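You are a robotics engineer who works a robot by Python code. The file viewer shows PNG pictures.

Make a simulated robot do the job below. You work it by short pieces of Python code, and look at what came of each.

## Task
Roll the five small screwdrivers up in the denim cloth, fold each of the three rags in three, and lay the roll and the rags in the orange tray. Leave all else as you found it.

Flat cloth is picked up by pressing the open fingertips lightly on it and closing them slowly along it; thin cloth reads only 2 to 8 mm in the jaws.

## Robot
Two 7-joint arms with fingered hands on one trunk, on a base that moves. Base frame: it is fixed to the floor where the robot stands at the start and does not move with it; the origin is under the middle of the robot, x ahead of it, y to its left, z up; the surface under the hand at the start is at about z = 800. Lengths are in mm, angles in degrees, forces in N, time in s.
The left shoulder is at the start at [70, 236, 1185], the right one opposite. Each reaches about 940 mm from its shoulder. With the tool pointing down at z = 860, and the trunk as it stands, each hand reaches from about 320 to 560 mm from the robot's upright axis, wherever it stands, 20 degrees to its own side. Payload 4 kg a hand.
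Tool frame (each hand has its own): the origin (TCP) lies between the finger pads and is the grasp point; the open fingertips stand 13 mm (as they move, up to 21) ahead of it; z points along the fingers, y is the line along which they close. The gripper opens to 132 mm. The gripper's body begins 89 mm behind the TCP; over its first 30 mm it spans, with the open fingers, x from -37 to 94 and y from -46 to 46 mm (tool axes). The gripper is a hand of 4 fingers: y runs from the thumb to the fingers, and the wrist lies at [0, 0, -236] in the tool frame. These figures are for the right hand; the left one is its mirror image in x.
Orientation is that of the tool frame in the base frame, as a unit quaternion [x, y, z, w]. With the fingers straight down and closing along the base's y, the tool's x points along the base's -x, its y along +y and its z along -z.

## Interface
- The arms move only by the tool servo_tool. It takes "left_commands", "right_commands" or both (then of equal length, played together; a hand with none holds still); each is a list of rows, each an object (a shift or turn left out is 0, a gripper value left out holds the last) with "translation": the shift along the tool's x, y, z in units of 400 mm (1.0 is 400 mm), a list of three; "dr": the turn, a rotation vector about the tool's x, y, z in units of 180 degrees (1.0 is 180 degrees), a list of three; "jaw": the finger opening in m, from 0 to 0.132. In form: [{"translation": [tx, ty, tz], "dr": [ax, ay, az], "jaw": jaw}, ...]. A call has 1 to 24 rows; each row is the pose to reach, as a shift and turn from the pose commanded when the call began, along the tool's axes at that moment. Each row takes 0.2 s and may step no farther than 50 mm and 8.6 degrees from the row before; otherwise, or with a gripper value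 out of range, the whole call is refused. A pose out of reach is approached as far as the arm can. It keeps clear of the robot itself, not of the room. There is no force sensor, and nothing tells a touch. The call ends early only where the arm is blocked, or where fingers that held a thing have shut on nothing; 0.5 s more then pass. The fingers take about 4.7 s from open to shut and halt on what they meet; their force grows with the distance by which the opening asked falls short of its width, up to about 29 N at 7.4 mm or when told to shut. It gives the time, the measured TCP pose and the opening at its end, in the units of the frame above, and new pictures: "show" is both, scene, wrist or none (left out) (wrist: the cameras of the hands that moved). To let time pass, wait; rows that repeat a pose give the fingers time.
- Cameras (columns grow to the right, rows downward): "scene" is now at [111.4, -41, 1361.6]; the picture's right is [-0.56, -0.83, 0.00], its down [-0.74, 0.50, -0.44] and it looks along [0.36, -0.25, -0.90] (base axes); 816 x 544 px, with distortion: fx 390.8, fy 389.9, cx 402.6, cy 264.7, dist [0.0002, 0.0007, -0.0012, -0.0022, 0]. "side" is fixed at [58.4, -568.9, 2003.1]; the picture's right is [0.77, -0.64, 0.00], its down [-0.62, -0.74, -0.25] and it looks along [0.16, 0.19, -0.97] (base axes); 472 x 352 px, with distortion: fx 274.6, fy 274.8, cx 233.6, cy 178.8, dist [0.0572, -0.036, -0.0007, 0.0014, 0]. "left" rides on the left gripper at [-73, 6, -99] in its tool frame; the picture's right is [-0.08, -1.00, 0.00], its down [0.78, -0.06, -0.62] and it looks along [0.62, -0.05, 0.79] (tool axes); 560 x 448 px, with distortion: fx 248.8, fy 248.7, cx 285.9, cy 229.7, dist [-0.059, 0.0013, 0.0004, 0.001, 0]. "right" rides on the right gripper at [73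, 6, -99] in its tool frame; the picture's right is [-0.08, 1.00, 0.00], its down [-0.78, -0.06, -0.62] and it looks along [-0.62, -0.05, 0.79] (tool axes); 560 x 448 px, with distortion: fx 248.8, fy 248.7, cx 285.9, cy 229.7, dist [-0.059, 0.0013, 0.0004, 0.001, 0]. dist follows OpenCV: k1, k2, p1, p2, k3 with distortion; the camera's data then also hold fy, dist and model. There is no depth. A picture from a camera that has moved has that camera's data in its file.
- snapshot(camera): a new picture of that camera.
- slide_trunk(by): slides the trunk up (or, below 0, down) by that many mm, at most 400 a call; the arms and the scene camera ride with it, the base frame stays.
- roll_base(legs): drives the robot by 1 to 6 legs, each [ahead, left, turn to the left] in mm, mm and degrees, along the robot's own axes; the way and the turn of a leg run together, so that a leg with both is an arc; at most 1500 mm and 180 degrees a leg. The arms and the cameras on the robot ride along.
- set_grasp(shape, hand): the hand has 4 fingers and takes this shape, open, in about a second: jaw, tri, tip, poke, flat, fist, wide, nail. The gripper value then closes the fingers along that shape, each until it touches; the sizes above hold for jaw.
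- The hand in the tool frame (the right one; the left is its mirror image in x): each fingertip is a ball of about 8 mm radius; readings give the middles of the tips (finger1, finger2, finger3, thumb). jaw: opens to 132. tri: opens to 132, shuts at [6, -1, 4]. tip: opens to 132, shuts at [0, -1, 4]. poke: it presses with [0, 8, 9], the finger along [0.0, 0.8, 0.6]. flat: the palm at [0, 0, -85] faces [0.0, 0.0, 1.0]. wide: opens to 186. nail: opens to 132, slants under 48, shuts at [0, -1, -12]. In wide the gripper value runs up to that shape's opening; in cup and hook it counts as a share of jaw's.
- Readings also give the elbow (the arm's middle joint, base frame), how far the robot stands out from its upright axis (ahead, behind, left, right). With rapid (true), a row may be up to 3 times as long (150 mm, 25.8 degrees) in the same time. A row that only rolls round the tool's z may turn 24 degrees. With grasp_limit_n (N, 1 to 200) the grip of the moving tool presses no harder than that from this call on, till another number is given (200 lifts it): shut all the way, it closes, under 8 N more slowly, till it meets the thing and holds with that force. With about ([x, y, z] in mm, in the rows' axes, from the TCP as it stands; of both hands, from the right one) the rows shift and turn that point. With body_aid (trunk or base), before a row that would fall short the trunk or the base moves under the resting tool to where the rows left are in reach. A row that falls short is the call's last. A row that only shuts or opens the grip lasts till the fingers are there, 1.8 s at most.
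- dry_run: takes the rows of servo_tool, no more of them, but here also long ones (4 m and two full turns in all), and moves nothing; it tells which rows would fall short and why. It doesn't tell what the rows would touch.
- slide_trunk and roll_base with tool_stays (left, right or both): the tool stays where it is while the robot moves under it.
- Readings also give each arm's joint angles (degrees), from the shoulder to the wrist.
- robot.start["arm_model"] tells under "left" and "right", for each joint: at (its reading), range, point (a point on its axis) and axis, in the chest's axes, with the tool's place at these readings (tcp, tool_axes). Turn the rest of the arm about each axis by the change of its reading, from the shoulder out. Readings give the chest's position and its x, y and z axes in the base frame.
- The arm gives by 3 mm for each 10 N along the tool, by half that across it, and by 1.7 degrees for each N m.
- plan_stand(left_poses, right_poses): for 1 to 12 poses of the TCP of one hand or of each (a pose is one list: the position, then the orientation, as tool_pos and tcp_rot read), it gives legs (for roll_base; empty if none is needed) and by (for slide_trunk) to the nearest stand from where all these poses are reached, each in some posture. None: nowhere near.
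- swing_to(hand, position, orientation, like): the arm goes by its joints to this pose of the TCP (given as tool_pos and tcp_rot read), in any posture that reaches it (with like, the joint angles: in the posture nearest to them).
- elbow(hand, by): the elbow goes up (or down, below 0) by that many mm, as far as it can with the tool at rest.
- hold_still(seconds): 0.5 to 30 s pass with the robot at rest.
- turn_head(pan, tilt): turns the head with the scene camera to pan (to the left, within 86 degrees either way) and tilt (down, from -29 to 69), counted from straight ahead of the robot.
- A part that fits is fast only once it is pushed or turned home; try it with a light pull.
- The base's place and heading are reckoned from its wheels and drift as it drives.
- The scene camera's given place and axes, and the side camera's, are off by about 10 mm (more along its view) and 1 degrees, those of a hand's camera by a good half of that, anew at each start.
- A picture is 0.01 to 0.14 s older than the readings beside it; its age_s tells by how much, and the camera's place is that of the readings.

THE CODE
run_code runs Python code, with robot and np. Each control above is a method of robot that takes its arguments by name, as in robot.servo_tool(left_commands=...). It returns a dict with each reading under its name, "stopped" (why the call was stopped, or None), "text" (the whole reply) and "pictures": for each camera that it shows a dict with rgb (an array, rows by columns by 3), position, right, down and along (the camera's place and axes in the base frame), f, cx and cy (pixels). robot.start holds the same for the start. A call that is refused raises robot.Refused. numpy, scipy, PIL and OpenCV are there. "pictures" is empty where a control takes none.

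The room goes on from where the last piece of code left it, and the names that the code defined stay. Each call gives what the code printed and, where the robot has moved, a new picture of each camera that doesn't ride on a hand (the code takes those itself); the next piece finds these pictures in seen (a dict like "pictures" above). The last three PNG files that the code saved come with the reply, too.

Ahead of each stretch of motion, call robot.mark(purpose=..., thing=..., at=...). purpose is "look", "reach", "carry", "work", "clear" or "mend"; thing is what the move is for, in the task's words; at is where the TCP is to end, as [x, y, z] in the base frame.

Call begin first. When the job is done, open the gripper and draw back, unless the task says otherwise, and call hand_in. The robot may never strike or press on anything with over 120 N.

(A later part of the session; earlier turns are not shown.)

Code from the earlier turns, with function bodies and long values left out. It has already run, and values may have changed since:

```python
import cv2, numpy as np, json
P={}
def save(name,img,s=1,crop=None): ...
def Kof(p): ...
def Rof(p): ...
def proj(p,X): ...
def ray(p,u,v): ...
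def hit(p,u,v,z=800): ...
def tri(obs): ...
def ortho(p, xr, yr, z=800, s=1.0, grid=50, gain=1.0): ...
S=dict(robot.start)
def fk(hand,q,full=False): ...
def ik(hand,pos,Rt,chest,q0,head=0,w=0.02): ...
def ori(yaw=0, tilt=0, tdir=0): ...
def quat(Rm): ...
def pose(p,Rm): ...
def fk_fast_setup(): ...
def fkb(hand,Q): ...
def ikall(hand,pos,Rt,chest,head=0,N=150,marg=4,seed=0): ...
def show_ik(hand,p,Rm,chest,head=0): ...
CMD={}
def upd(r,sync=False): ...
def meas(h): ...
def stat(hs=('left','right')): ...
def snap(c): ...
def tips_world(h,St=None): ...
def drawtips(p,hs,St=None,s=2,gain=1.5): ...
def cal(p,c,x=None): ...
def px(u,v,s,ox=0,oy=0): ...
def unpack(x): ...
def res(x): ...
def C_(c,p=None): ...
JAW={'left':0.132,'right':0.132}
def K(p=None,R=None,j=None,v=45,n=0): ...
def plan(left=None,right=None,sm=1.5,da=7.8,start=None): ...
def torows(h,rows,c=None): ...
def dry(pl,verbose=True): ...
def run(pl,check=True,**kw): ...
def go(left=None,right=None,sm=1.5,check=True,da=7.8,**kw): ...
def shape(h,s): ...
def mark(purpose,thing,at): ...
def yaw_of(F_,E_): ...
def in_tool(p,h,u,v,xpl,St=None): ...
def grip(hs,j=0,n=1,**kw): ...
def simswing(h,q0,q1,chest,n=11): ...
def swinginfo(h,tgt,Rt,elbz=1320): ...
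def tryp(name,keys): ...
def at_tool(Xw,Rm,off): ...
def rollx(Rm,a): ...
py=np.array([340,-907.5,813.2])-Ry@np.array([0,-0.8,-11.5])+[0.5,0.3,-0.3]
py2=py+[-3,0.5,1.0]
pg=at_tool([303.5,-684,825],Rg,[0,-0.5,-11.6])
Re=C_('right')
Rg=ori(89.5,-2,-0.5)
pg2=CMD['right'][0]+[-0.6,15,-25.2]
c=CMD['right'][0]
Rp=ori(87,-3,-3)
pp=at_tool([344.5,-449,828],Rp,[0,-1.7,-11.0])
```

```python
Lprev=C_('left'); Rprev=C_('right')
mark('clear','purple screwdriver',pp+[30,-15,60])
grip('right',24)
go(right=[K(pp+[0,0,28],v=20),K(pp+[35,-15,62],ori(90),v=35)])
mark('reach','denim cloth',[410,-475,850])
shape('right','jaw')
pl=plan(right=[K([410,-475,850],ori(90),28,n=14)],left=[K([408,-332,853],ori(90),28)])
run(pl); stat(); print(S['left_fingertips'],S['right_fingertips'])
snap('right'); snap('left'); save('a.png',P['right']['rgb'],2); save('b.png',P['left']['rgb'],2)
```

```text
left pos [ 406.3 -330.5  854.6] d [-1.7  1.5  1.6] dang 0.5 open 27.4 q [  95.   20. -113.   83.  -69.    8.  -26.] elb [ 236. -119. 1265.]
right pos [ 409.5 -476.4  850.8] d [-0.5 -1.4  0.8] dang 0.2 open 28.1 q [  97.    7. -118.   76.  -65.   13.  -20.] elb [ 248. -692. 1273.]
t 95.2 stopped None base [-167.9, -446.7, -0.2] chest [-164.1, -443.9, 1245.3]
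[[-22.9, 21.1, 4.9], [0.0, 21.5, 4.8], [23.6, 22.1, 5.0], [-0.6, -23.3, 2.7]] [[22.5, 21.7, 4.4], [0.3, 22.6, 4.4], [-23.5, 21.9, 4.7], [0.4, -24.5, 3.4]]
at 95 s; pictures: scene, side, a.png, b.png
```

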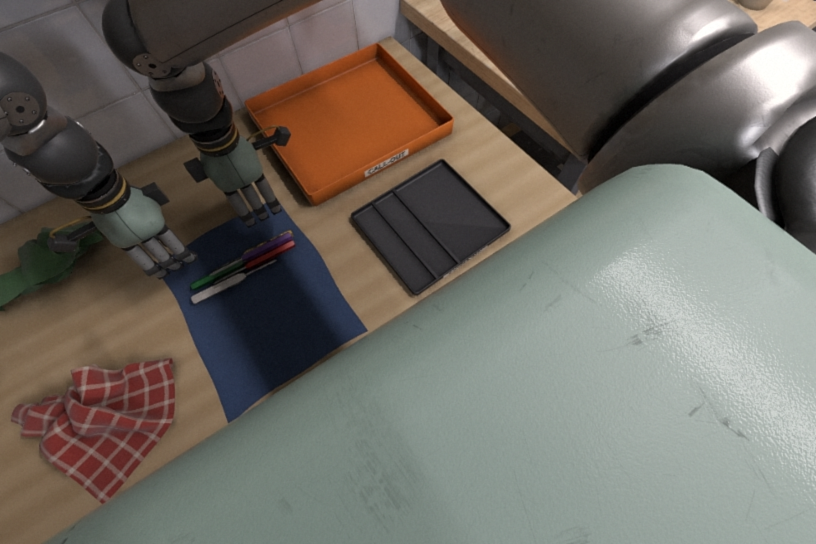

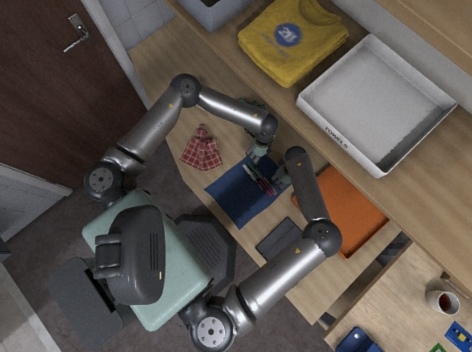

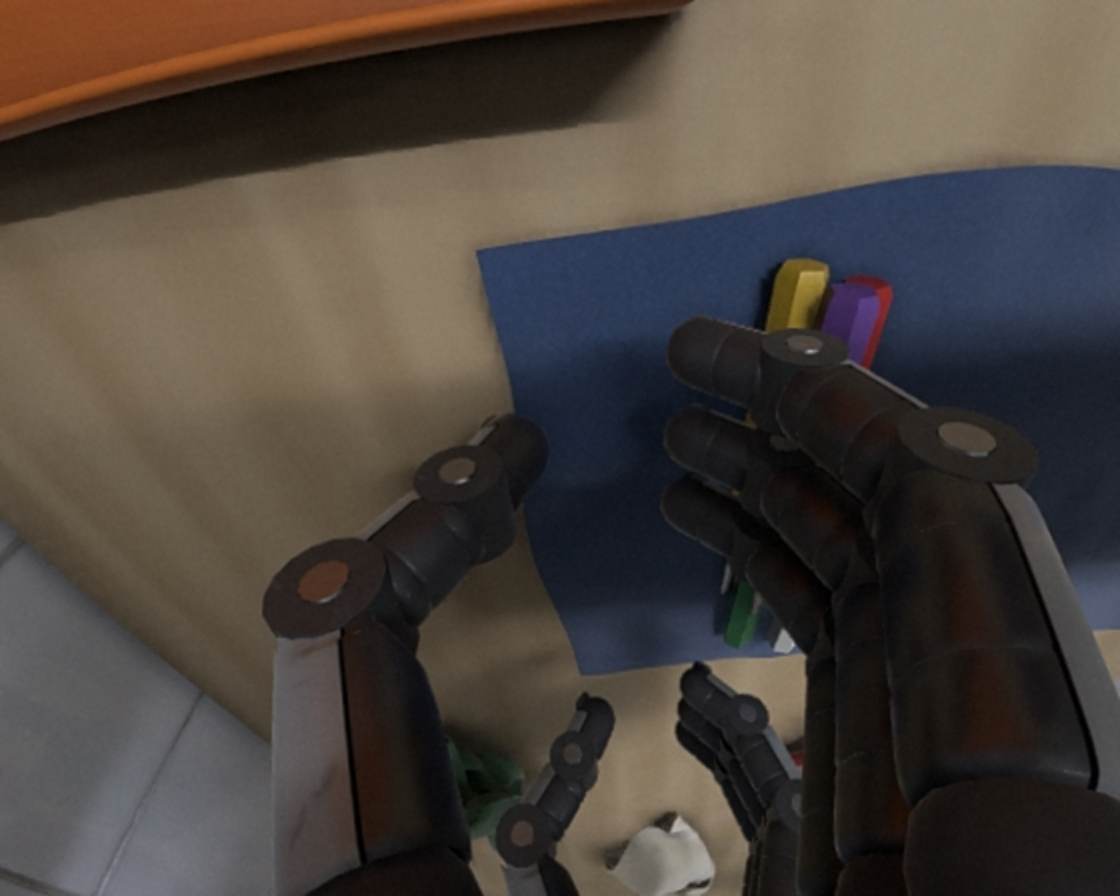

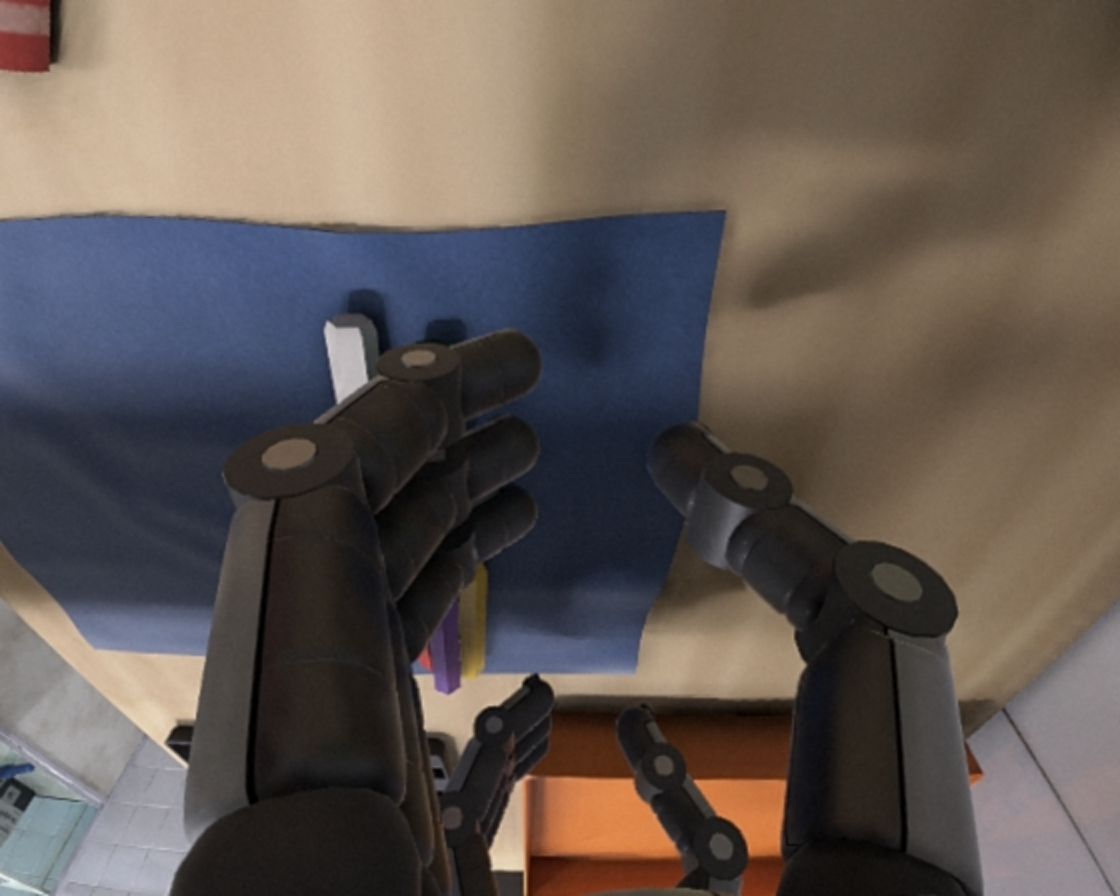

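```python
Ln,Rn=C_('left'),C_('right')
print('left cam FL',tri([(Ln,)+px(725,211,2),(Lprev,)+px(570,82,3,450,600)]),'FR',tri([(Ln,)+px(636,673,2),(Lprev,)+px(498,441,3,450,600)]))
print('right cam FR',tri([(Rn,)+px(476,251,2),(Rprev,)+px(111,240,2)]),'FL',tri([(Rn,)+px(580,675,2),(Rprev,)+px(461,726,2)]))
print('L/R FL',tri([(Ln,)+px(725,211,2),(Rn,)+px(580,675,2)]),'FR',tri([(Ln,)+px(636,673,2),(Rn,)+px(476,251,2)]))
for z in (803,806,809): print(z,'L',hit(Ln,*px(725,211,2),z).round(1),hit(Ln,*px(636,673,2),z).round(1),'R',hit(Rn,*px(580,675,2),z).round(1),hit(Rn,*px(476,251,2),z).round(1))
print('left thumb seen by right',proj(Rn,tips_world('left')[3])[0]*2+1,'right thumb seen by left',proj(Ln,tips_world('right')[3])[0]*2+1)
save('a.png',np.hstack([ortho(Ln,(280,480),(-420,-260),z=807,s=4,gain=1.4,grid=20),ortho(Rn,(280,480),(-560,-400),z=804,s=4,gain=1.6,grid=20)]))
```

```text
left cam FL (array([ 439.9, -280.2,  806.4]), array([0.6, 0.6])) FR (array([ 449.9, -522.2,  806.6]), array([0.5, 0.5]))
right cam FR (array([ 442.4, -515. ,  801.3]), array([0.2, 0.2])) FL (array([ 431.7, -274.2,  800.5]), array([0.4, 0.4]))
L/R FL (array([ 435.4, -280.6,  804.7]), array([4.2, 4.2])) FR (array([ 444.6, -516.7,  808.8]), array([3.8, 3.8]))
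803 L [ 440.3 -280.8  803. ] [ 450.7 -528.7  803. ] R [ 431.4 -279.8  803. ] [ 441.9 -515.7  803. ]
806 L [ 439.4 -280.3  806. ] [ 449.6 -523.2  806. ] R [ 431.  -285.5  806. ] [ 441.3 -516.5  806. ]
809 L [ 438.6 -279.7  809. ] [ 448.5 -517.6  809. ] R [ 430.5 -291.2  809. ] [ 440.6 -517.3  809. ]
left thumb seen by right [575.85927789 723.12338654] right thumb seen by left [624.83220191 706.15250571]
at 95 s; pictures: a.png
```

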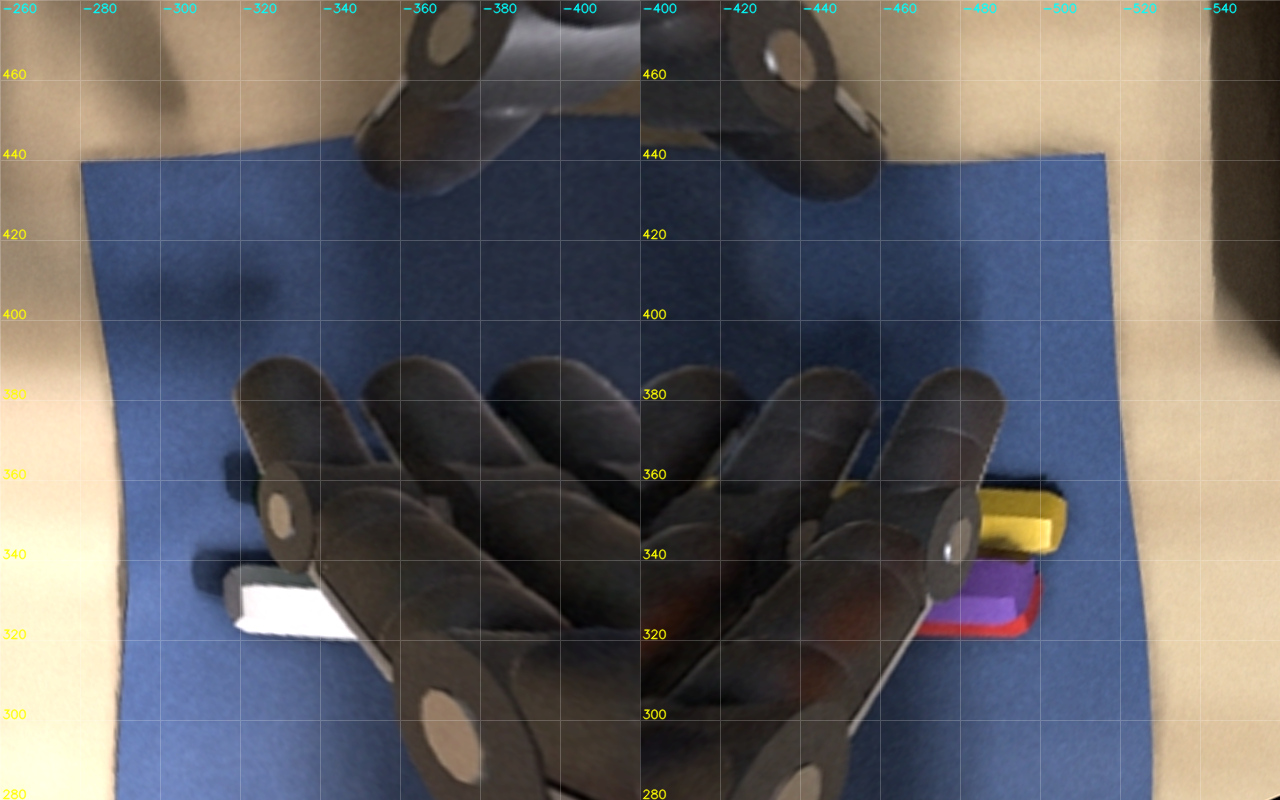

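```python
OFF={'left':np.array([8,-3,2.5]),'right':np.array([0,3.5,-3.])}
pL=np.array([415.7,-333,816.]); pR=np.array([410.5,-474,811.3])
mark('reach','denim cloth',pR)
go(left=[K(pL+[0,0,12],v=22),K(pL,v=8)],right=[K(pR+[0,0,12],v=22),K(pR,v=8)]); stat(); print(S['left_fingertips'],S['right_fingertips'])
def close_along(hs,shift=None,j0=None,lim=25,steps=None):
    pl={}
    for h in hs:
        p,Rm=CMD[h]; j=JAW[h]*1000; js=steps or [j*0.8,j*0.62,j*0.45,0,0,0,0]
        sh=np.zeros(3) if shift is None else np.array(shift[h] if isinstance(shift,dict) else shift,float)
        fr=np.minimum(1,np.arange(1,len(js)+1)/(len(js)-2))
        pl[h]=[(p+sh*f,Rm,jj) for f,jj in zip(fr,js)]
    return run(pl,check=False,grasp_limit_n=lim)
close_along(['left','right'],[-12,0,0]); stat(); print(S['left_fingertips'],S['right_fingertips'])
snap('right'); snap('left'); save('a.png',P['right']['rgb'],2); save('b.png',P['left']['rgb'],2)
```

```text
left pos [ 413.6 -331.4  817.6] d [-2.1  1.6  1.6] dang 0.5 open 27.4 q [  92.   17. -115.   78.  -66.    7.  -29.] elb [ 240. -131. 1242.]
right pos [ 410.1 -475.2  813.2] d [-0.4 -1.2  1.9] dang 0.2 open 28.1 q [  93.    5. -119.   72.  -63.   11.  -21.] elb [ 249. -683. 1248.]
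t 96.7 stopped None base [-167.9, -446.7, -0.2] chest [-165.0, -443.9, 1245.2]
[[-22.9, 21.1, 4.9], [0.0, 21.5, 4.8], [23.6, 22.1, 5.0], [-0.6, -23.3, 2.7]] [[22.5, 21.7, 4.4], [0.3, 22.6, 4.4], [-23.5, 21.9, 4.7], [0.4, -24.5, 3.4]]
left pos [ 402.1 -331.8  818. ] d [-1.6  1.2  2. ] dang 0.5 open 0.0 q [  92.   18. -116.   81.  -66.    6.  -27.] elb [ 238. -125. 1246.]
right pos [ 398.8 -475.3  813.9] d [ 0.3 -1.3  2.6] dang 0.2 open 0.0 q [  94.    6. -120.   76.  -62.   10.  -18.] elb [ 249. -689. 1253.]
t 98.5 stopped None base [-167.9, -446.7, -0.2] chest [-164.8, -443.9, 1245.5]
[[-22.6, 3.0, 4.2], [-0.6, 7.0, 5.7], [23.3, 3.1, 3.8], [-0.1, -7.4, 2.5]] [[22.6, 3.8, 5.4], [0.3, 6.6, 5.6], [-22.8, 3.8, 6.0], [0.4, -6.6, 3.7]]
at 99 s; pictures: scene, side, a.png, b.png
```

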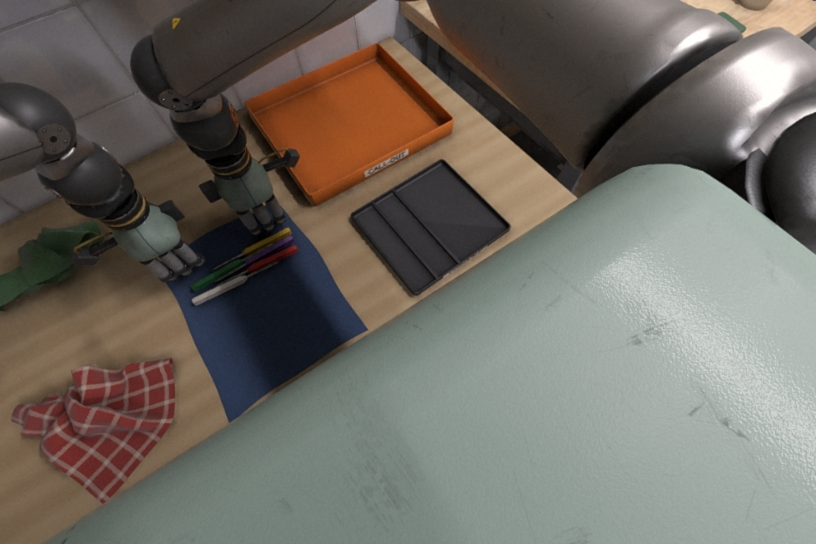

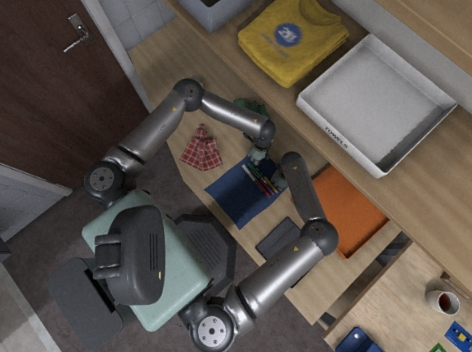

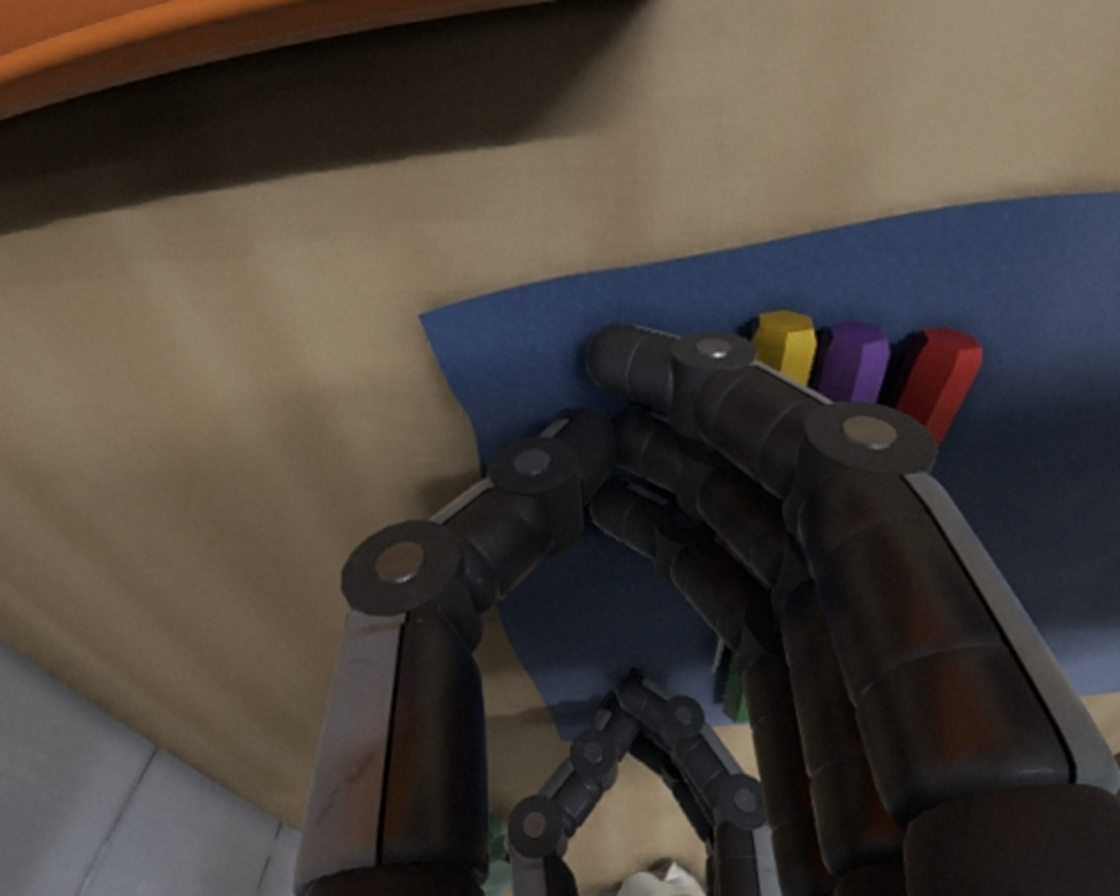

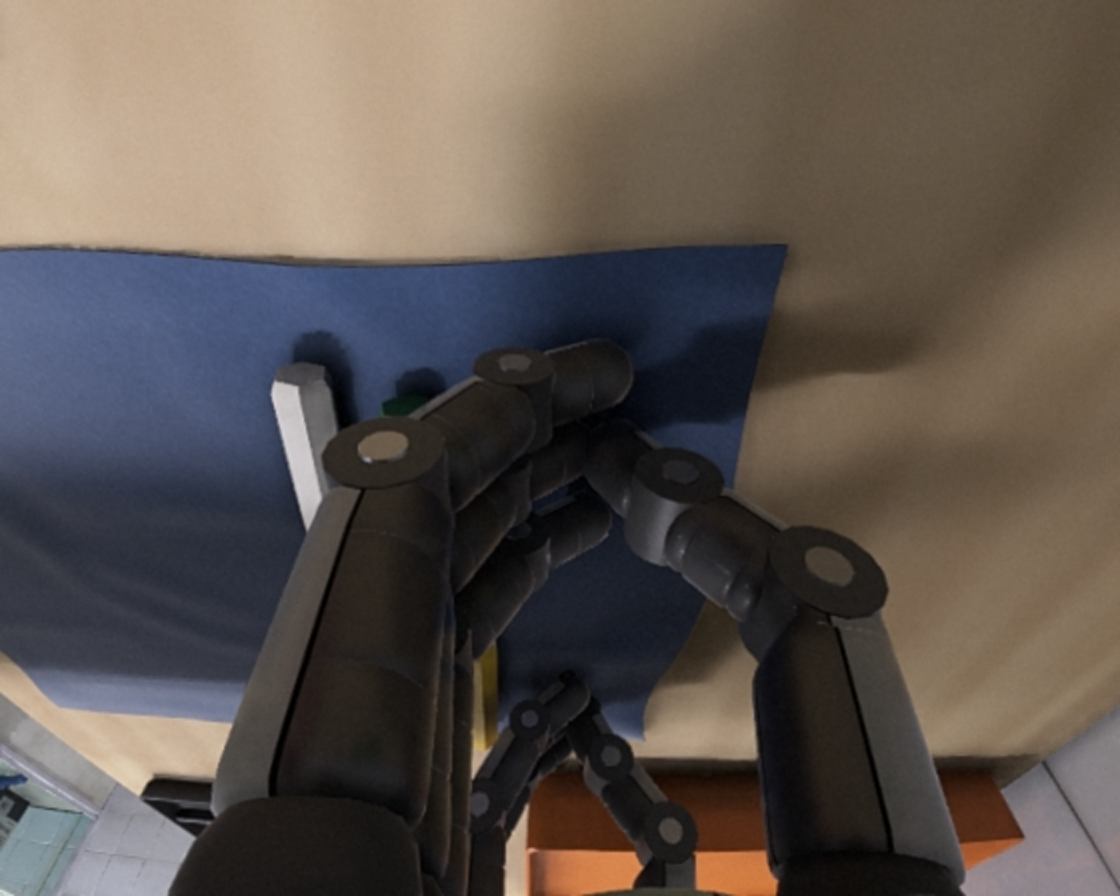

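```python
Ln,Rn=C_('left'),C_('right')
save('a.png',np.hstack([ortho(Ln,(280,480),(-420,-260),z=806.5,s=4,gain=1.6,grid=20),ortho(Rn,(280,480),(-560,-400),z=801,s=4,gain=2,grid=20)]))
def bright(p,g): return np.clip(p['rgb']*float(g),0,255).astype(np.uint8)
save('b.png',bright(P['left'],2.5),7,(220,300,380,400))
save('c.png',bright(P['right'],2.5),7,(220,300,400,400))
```

```text
at 99 s; pictures: a.png, b.png, c.png
```

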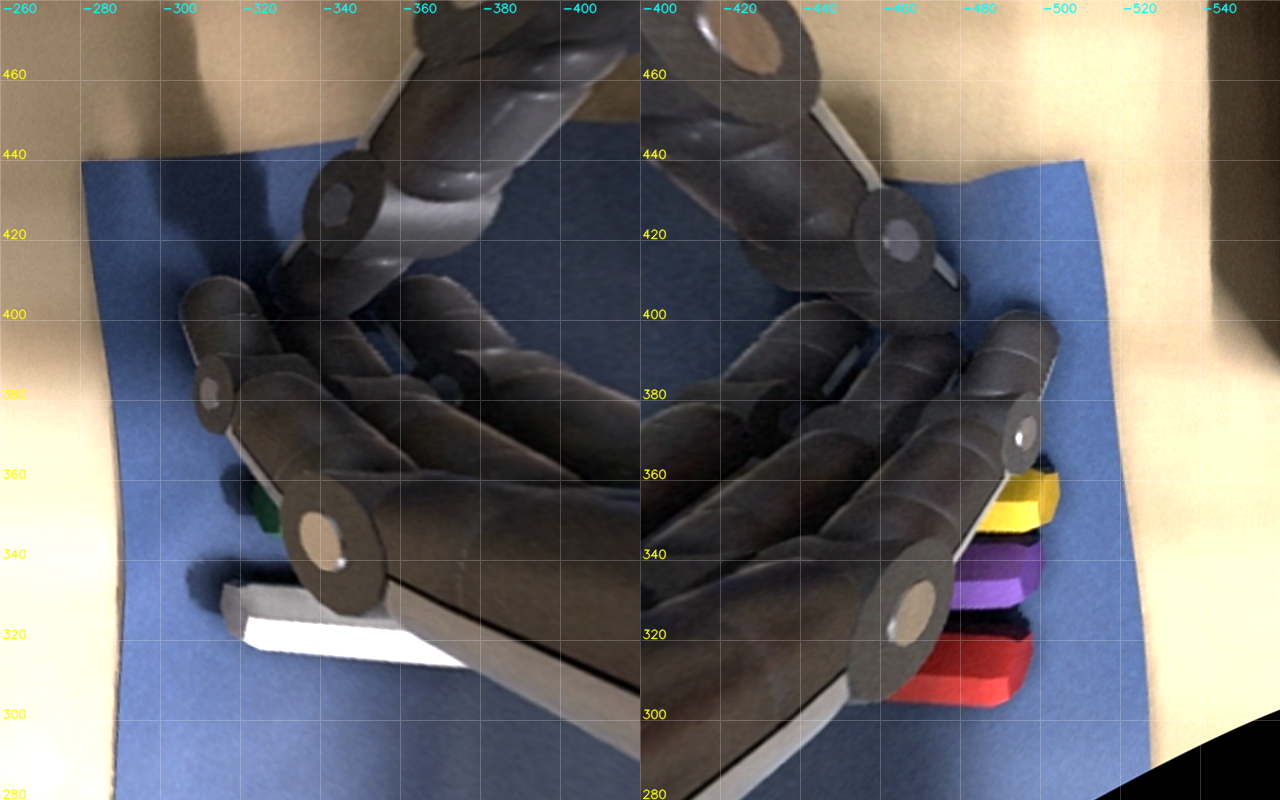

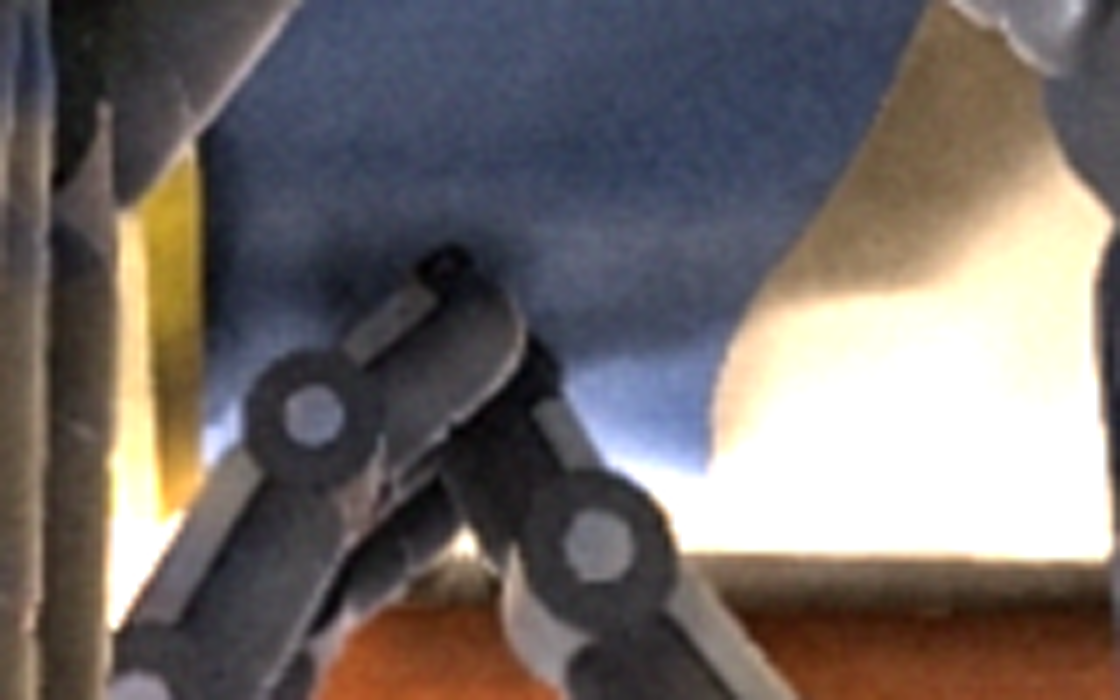

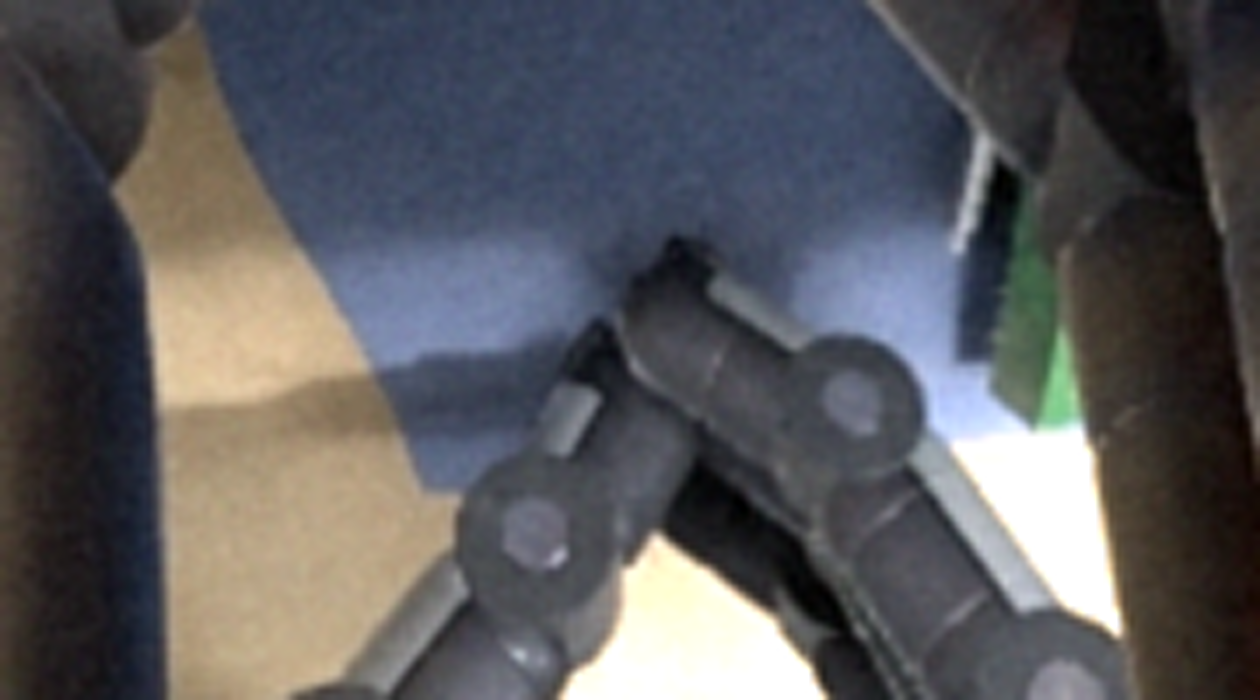

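```python
Rt=ori(90,-2.5)
pL=np.array([408,-333,813.]); pR=np.array([401,-474,809.6])
mark('mend','denim cloth',pR)
go(left=[K(CMD['left'][0]+[0,0,9],v=10),K(pL+[0,0,14],Rt,42,n=7),K(pL,v=7)],right=[K(CMD['right'][0]+[0,0,11],v=10),K(pR+[0,0,14],Rt,42,n=7),K(pR,v=7)]); stat(); print(tips_world('left').round(1),tips_world('right').round(1))
snap('right'); snap('left'); save('b.png',np.hstack([bright(P['left'],2)[290:410,200:400],bright(P['right'],2)[290:410,200:400]]),4)
close_along(['left','right'],[-4,0,0],steps=[38,34,30,26,22,18,14,0,0,0,0]); stat(); print(S['left_fingertips'],S['right_fingertips'])
snap('right'); snap('left'); save('a.png',bright(P['right'],1.5),2); save('c.png',bright(P['left'],1.3),2)
```

```text
left pos [ 406.6 -331.8  817.4] d [-1.4  1.2  4.4] dang 0.2 open 41.8 q [  92.   16. -116.   76.  -67.    9.  -29.] elb [ 241. -137. 1243.]
right pos [ 401.8 -475.9  813.7] d [ 0.8 -1.9  4.1] dang 0.6 open 41.8 q [  93.    5. -120.   72.  -62.   14.  -21.] elb [ 249. -683. 1250.]
t 101.3 stopped None base [-167.9, -446.7, -0.2] chest [-166.0, -444.0, 1245.9]
[[ 377.4 -309.3  812.4]
 [ 377.8 -331.6  813.3]
 [ 378.  -354.6  813.9]
 [ 435.8 -331.8  813. ]] [[ 372.3 -498.6  808.5]
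 [ 372.5 -475.4  810.2]
 [ 373.  -453.4  809.1]
 [ 431.3 -475.8  809.4]]
left pos [ 402.8 -332.6  815.8] d [-1.2  0.4  2.8] dang 0.2 open 4.2 q [  92.   17. -116.   77.  -67.    9.  -29.] elb [ 241. -135. 1243.]
right pos [ 397.2 -474.6  811.6] d [ 0.2 -0.6  2. ] dang 0.6 open 4.9 q [  93.    5. -120.   73.  -62.   14.  -20.] elb [ 249. -684. 1249.]
t 105.7 stopped None base [-167.9, -446.7, -0.2] chest [-164.5, -443.9, 1245.7]
[[-22.9, -1.6, -0.2], [0.0, 14.3, 5.1], [22.5, 2.2, 2.4], [-0.2, -2.5, -1.2]] [[22.7, -0.8, -0.3], [0.2, 12.3, 4.2], [-22.9, 4.5, 1.7], [-0.5, -3.7, -0.2]]
at 106 s; pictures: scene, side, b.png, a.png, c.png
```

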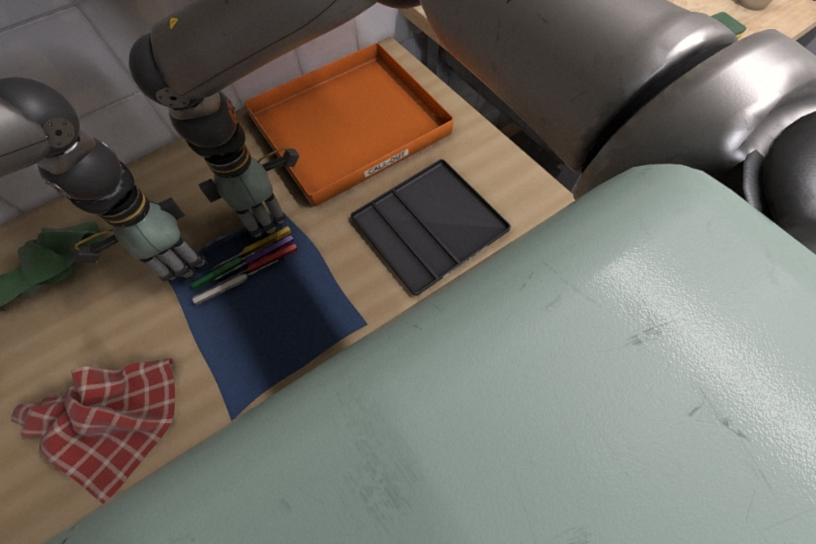

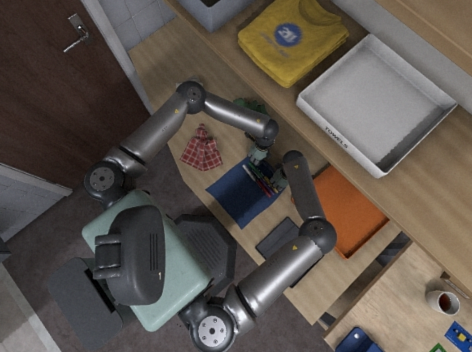

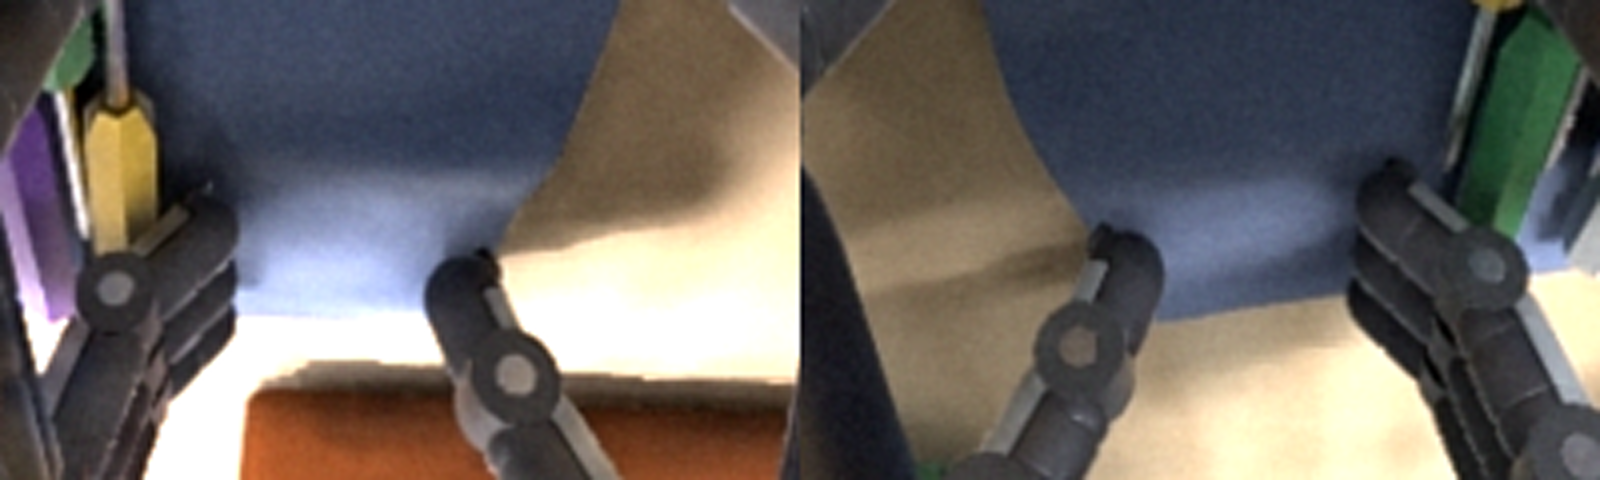

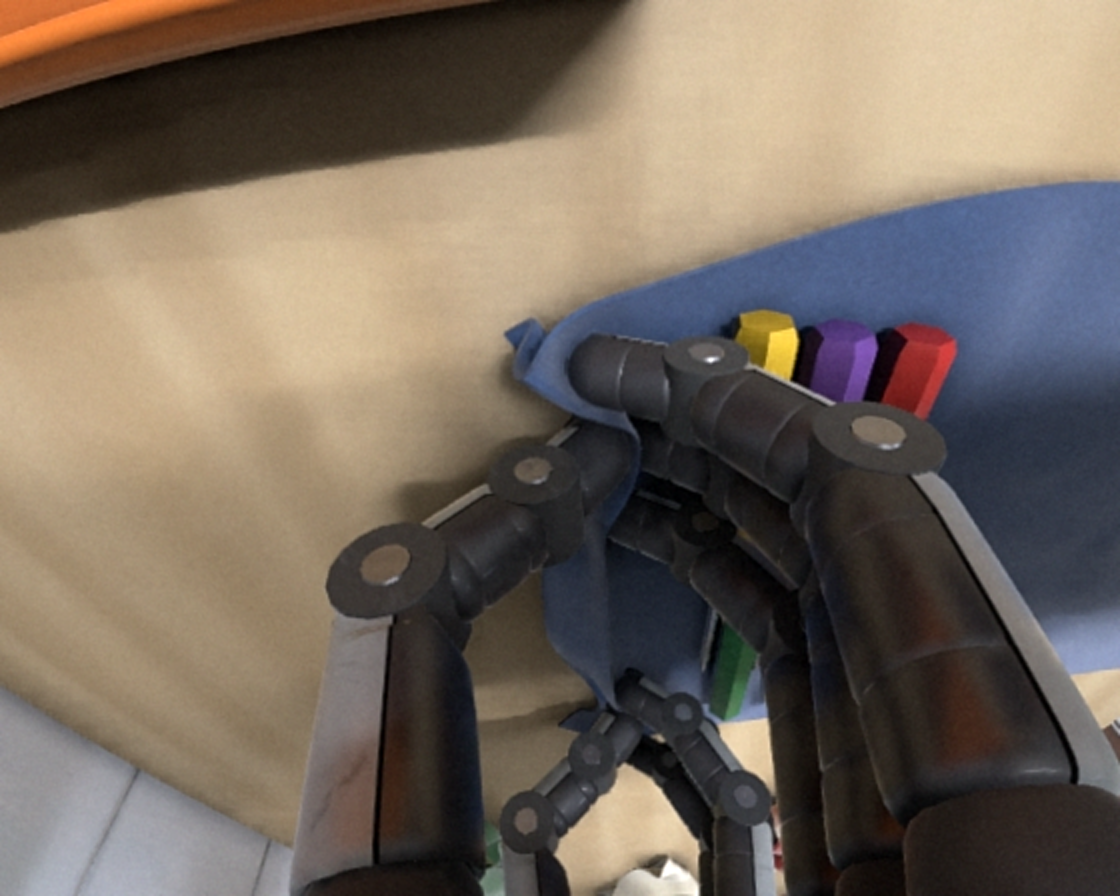

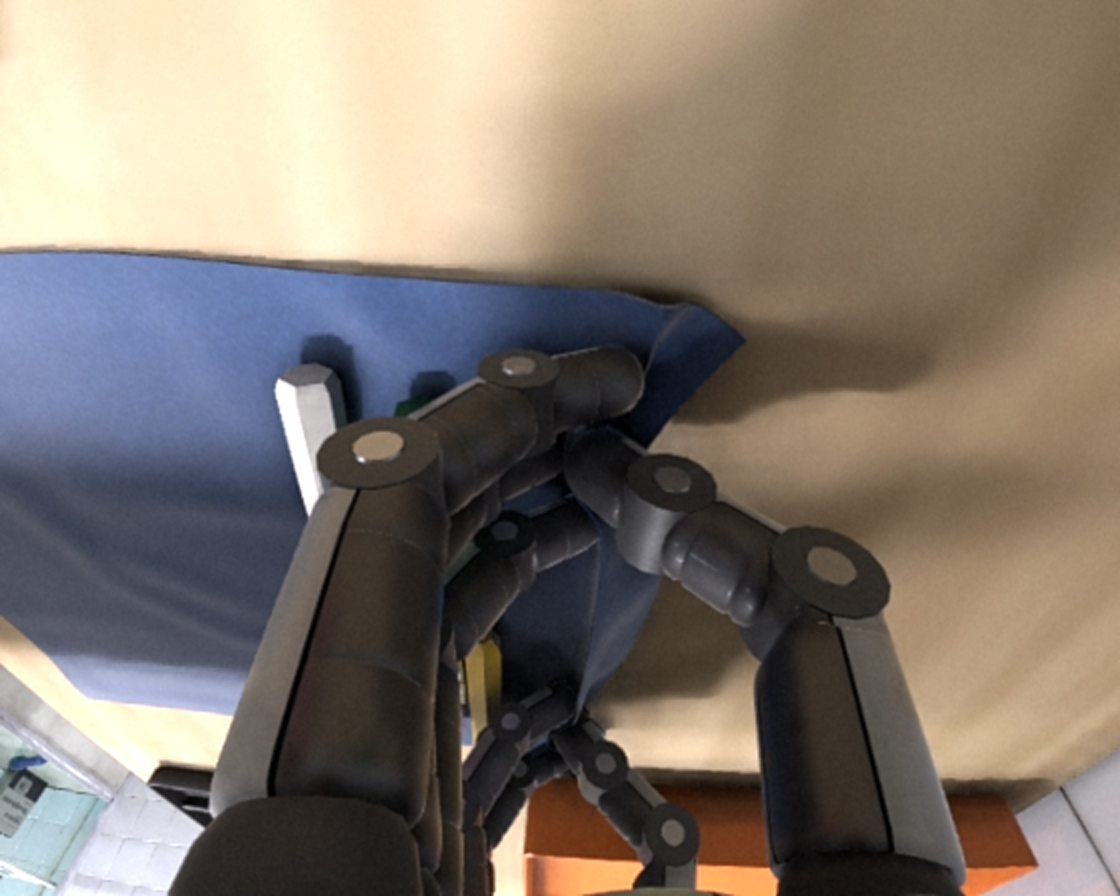

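```python
ZC={'left':806.5,'right':801.0}   # cloth top in each hand's own readings
DD={'left':np.array([-1.6,1.4,1.5]),'right':np.array([-0.4,-1.2,0.7])}
def T(h,x,y,hgt,Rm,off=(0,0,4)):
    # commanded TCP that puts tool point off at world x,y and hgt over the cloth
    return np.array([x+OFF[h][0],y+OFF[h][1],ZC[h]+hgt])-Rm@np.array(off,float)-DD[h]
YL,YR=-329,-478
def both(*ks,**kw):
    # each key: x,hgt,tilt,jaw,v[,n]
    out={}
    for h,y in(('left',YL),('right',YR)):
        out[h]=[K(T(h,k[0],y,k[1],ori(90,k[2])),ori(90,k[2]),k[3],k[4],k[5] if len(k)>5 else 0) for k in ks]
    return plan(**out,**kw)
def look3(g=1.5):
    snap('right'); snap('left'); snap('scene')
    save('a.png',bright(P['right'],g),2); save('b.png',bright(P['left'],g),2)
mark('work','denim cloth',[335,-478,850])
run(both((388,28,0,0,12),(365,47,10,0,15),(335,47,22,0,15))); stat()
look3(); save('c.png',bright(P['scene'],1.8),4,(120,170,400,440))
```

```text
left pos [ 341.8 -332.7  857.8] d [-1.3  0.7  2.1] dang 0.6 open 0.0 q [  97.   27. -116.  117.  -65.  -26.   -4.] elb [ 220.  -73. 1271.]
right pos [ 333.9 -473.8  851.9] d [-0.  -0.5  0.9] dang 0.6 open 2.7 q [  99.   11. -119.  111.  -64.  -23.    8.] elb [ 245. -721. 1287.]
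t 107.8 stopped None base [-167.9, -446.7, -0.2] chest [-164.8, -443.7, 1245.6]
at 108 s; pictures: scene, side, a.png, b.png, c.png
```

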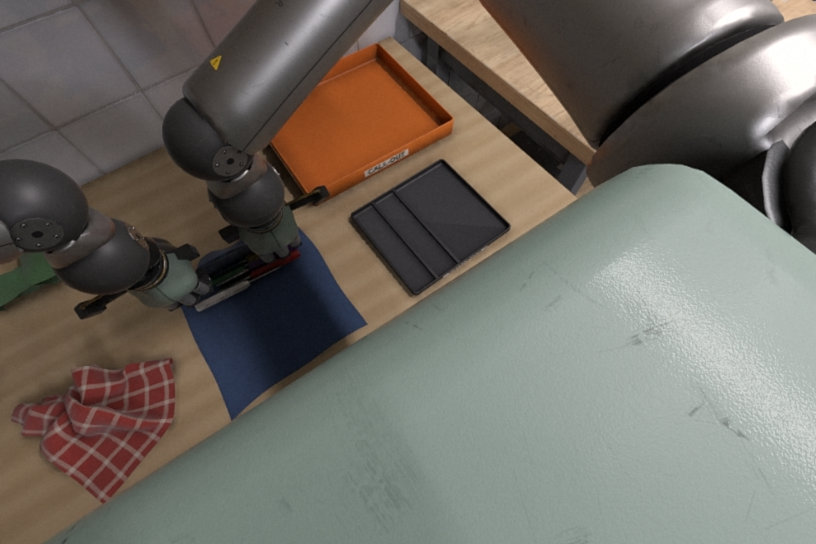

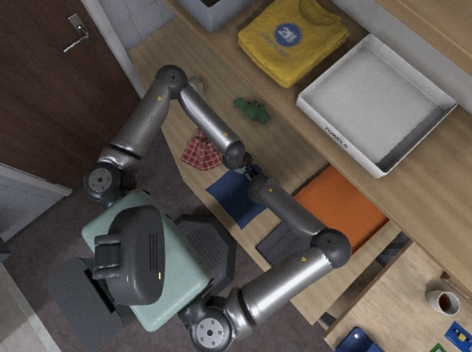

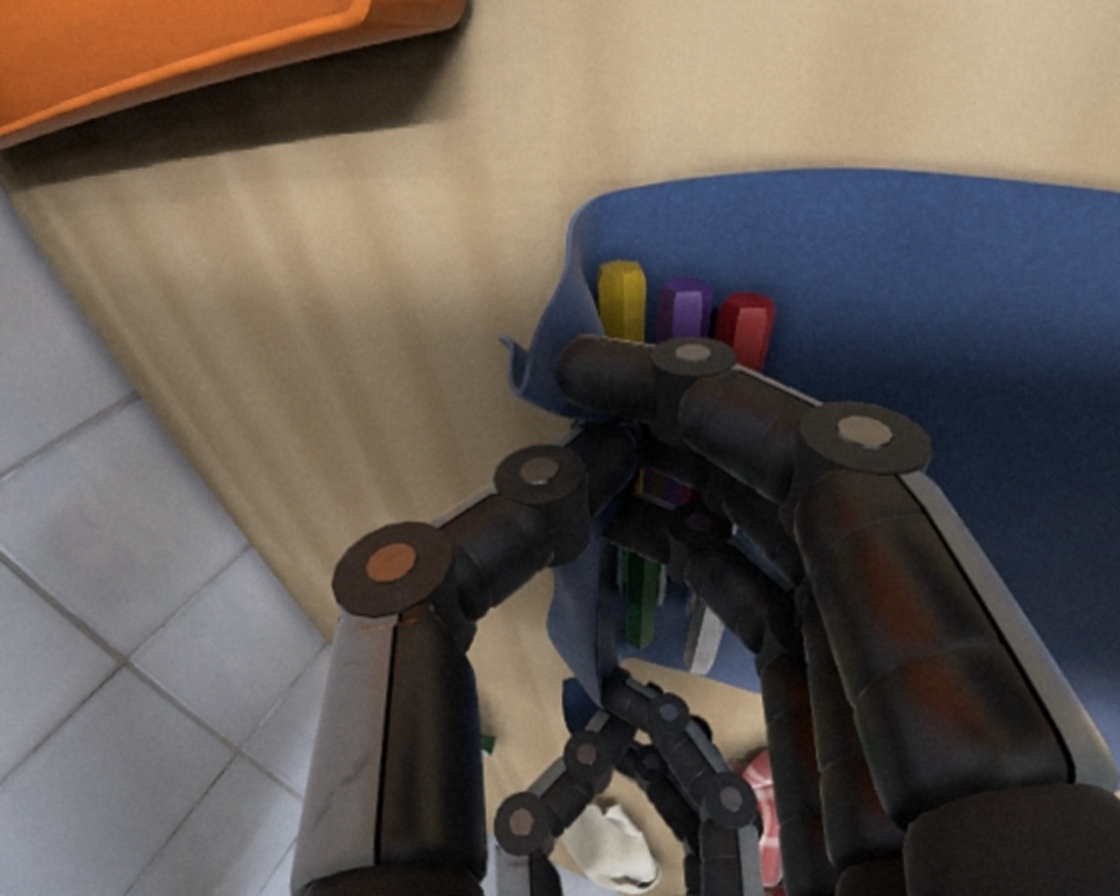

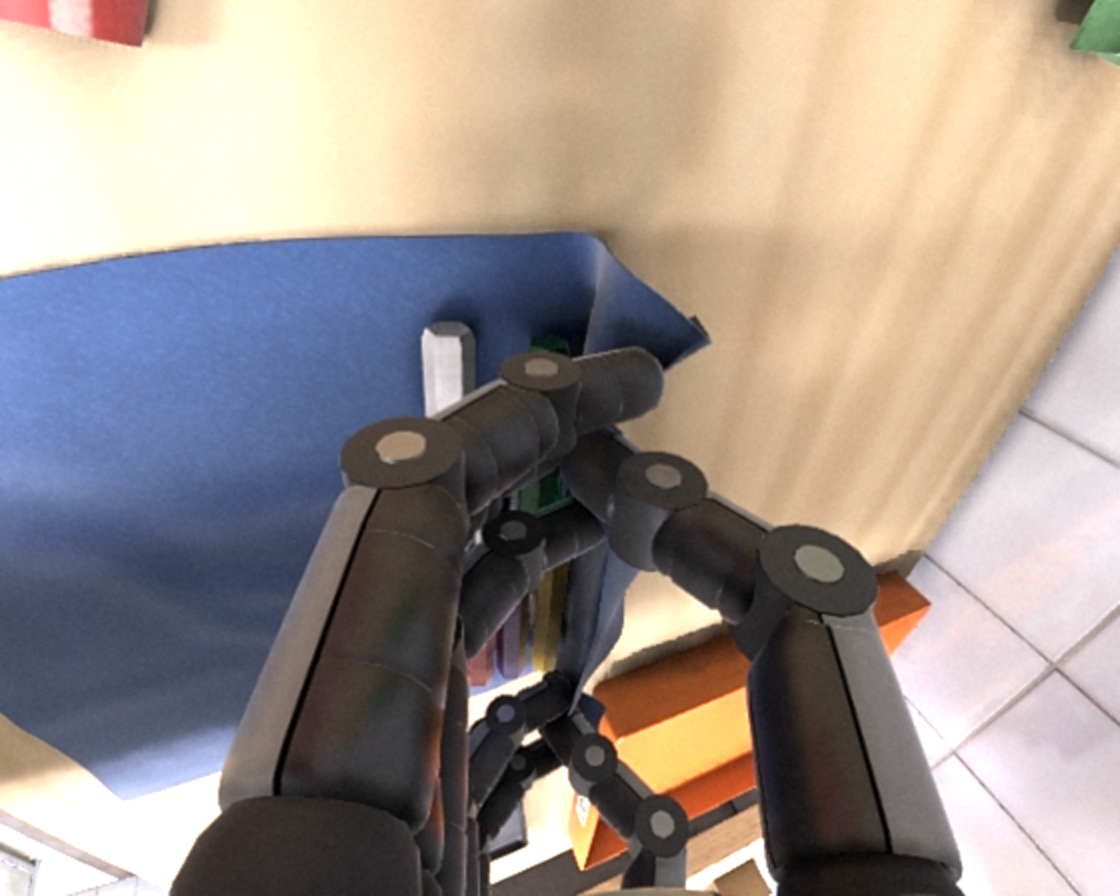

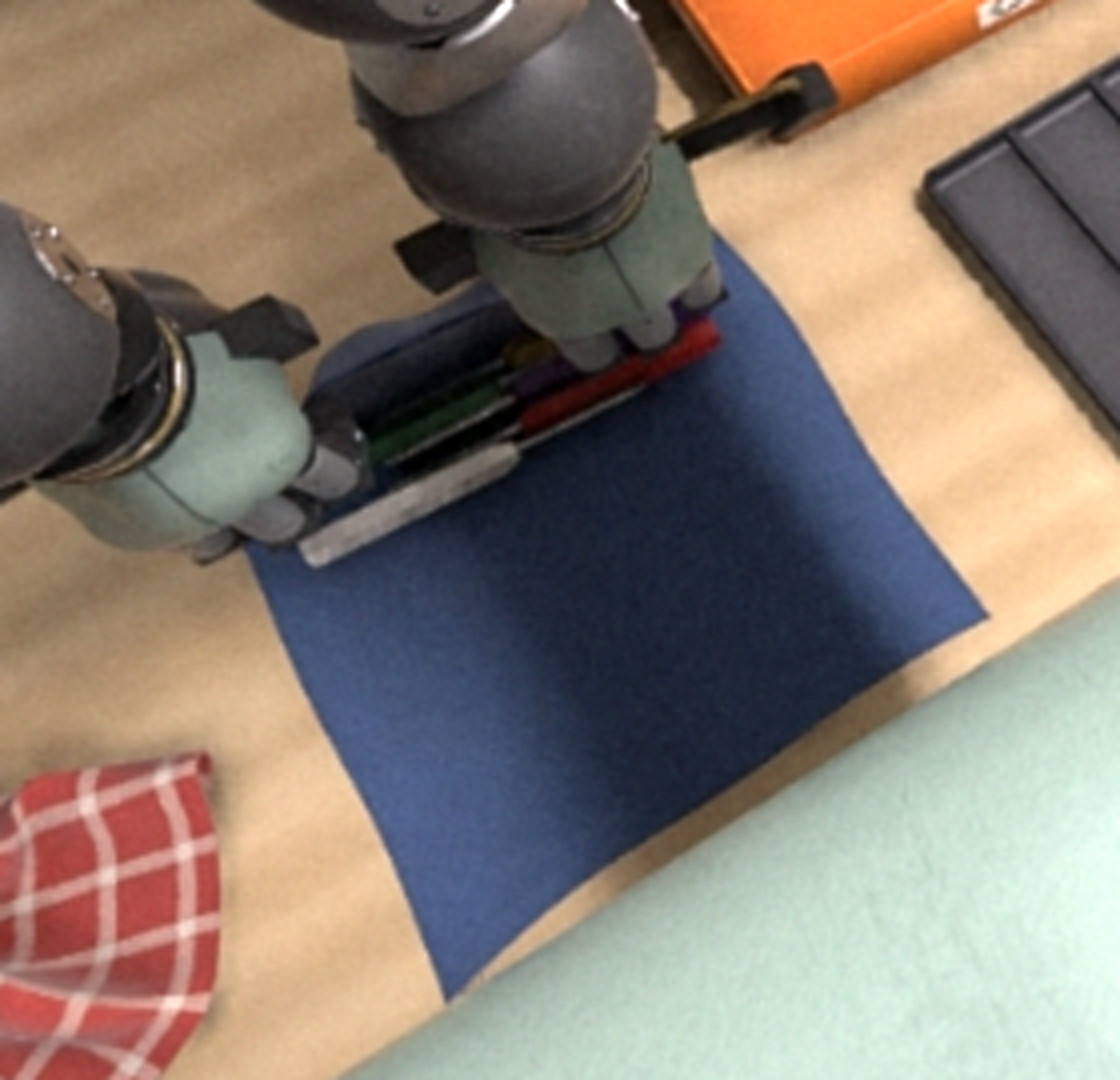

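```python
mark('work','denim cloth',[270,-478,830])
run(both((300,42,30,0,14),(270,27,35,0,12))); stat(); print(S['left_fingertips'],S['right_fingertips'])
look3(); save('c.png',bright(P['scene'],1.8),4,(120,170,400,440))
```

```text
DRY 7 left hand would fall short: row 7 (row 7: the arm would meet the other arm; short by 7.0 mm and 1.0 degrees; another posture of the arm reaches the last pose; with body_aid the robot looks for a place from which the rows are in reach)
left fingertips at the last pose, as now bent (base frame): [[280.0, -309.0, 840.0], [267.0, -332.0, 823.0], [276.0, -355.0, 834.0], [276.0, -332.0, 837.0]]
right fingertips at the last pose, as now bent (base frame): [[270.0, -497.0, 832.0], [261.0, -474.0, 818.0], [266.0, -451.0, 827.0], [270.0, -474.0, 832.0]]
Traceback (most recent call last):
  File "code45", line 3, in <module>
    run(both((300,42,30,0,14),(270,27,35,0,12))); stat(); print(S['left_fingertips'],S['right_fingertips'])
    ~~~^^^^^^^^^^^^^^^^^^^^^^^^^^^^^^^^^^^^^^^^^
  File "code10", line 41, in run
    if check and not dry(pl): raise RuntimeError('not in reach')
                              ^^^^^^^^^^^^^^^^^^^^^^^^^^^^^^^^^^
RuntimeError: not in reach
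at 108 s; pictures: scene, side
```

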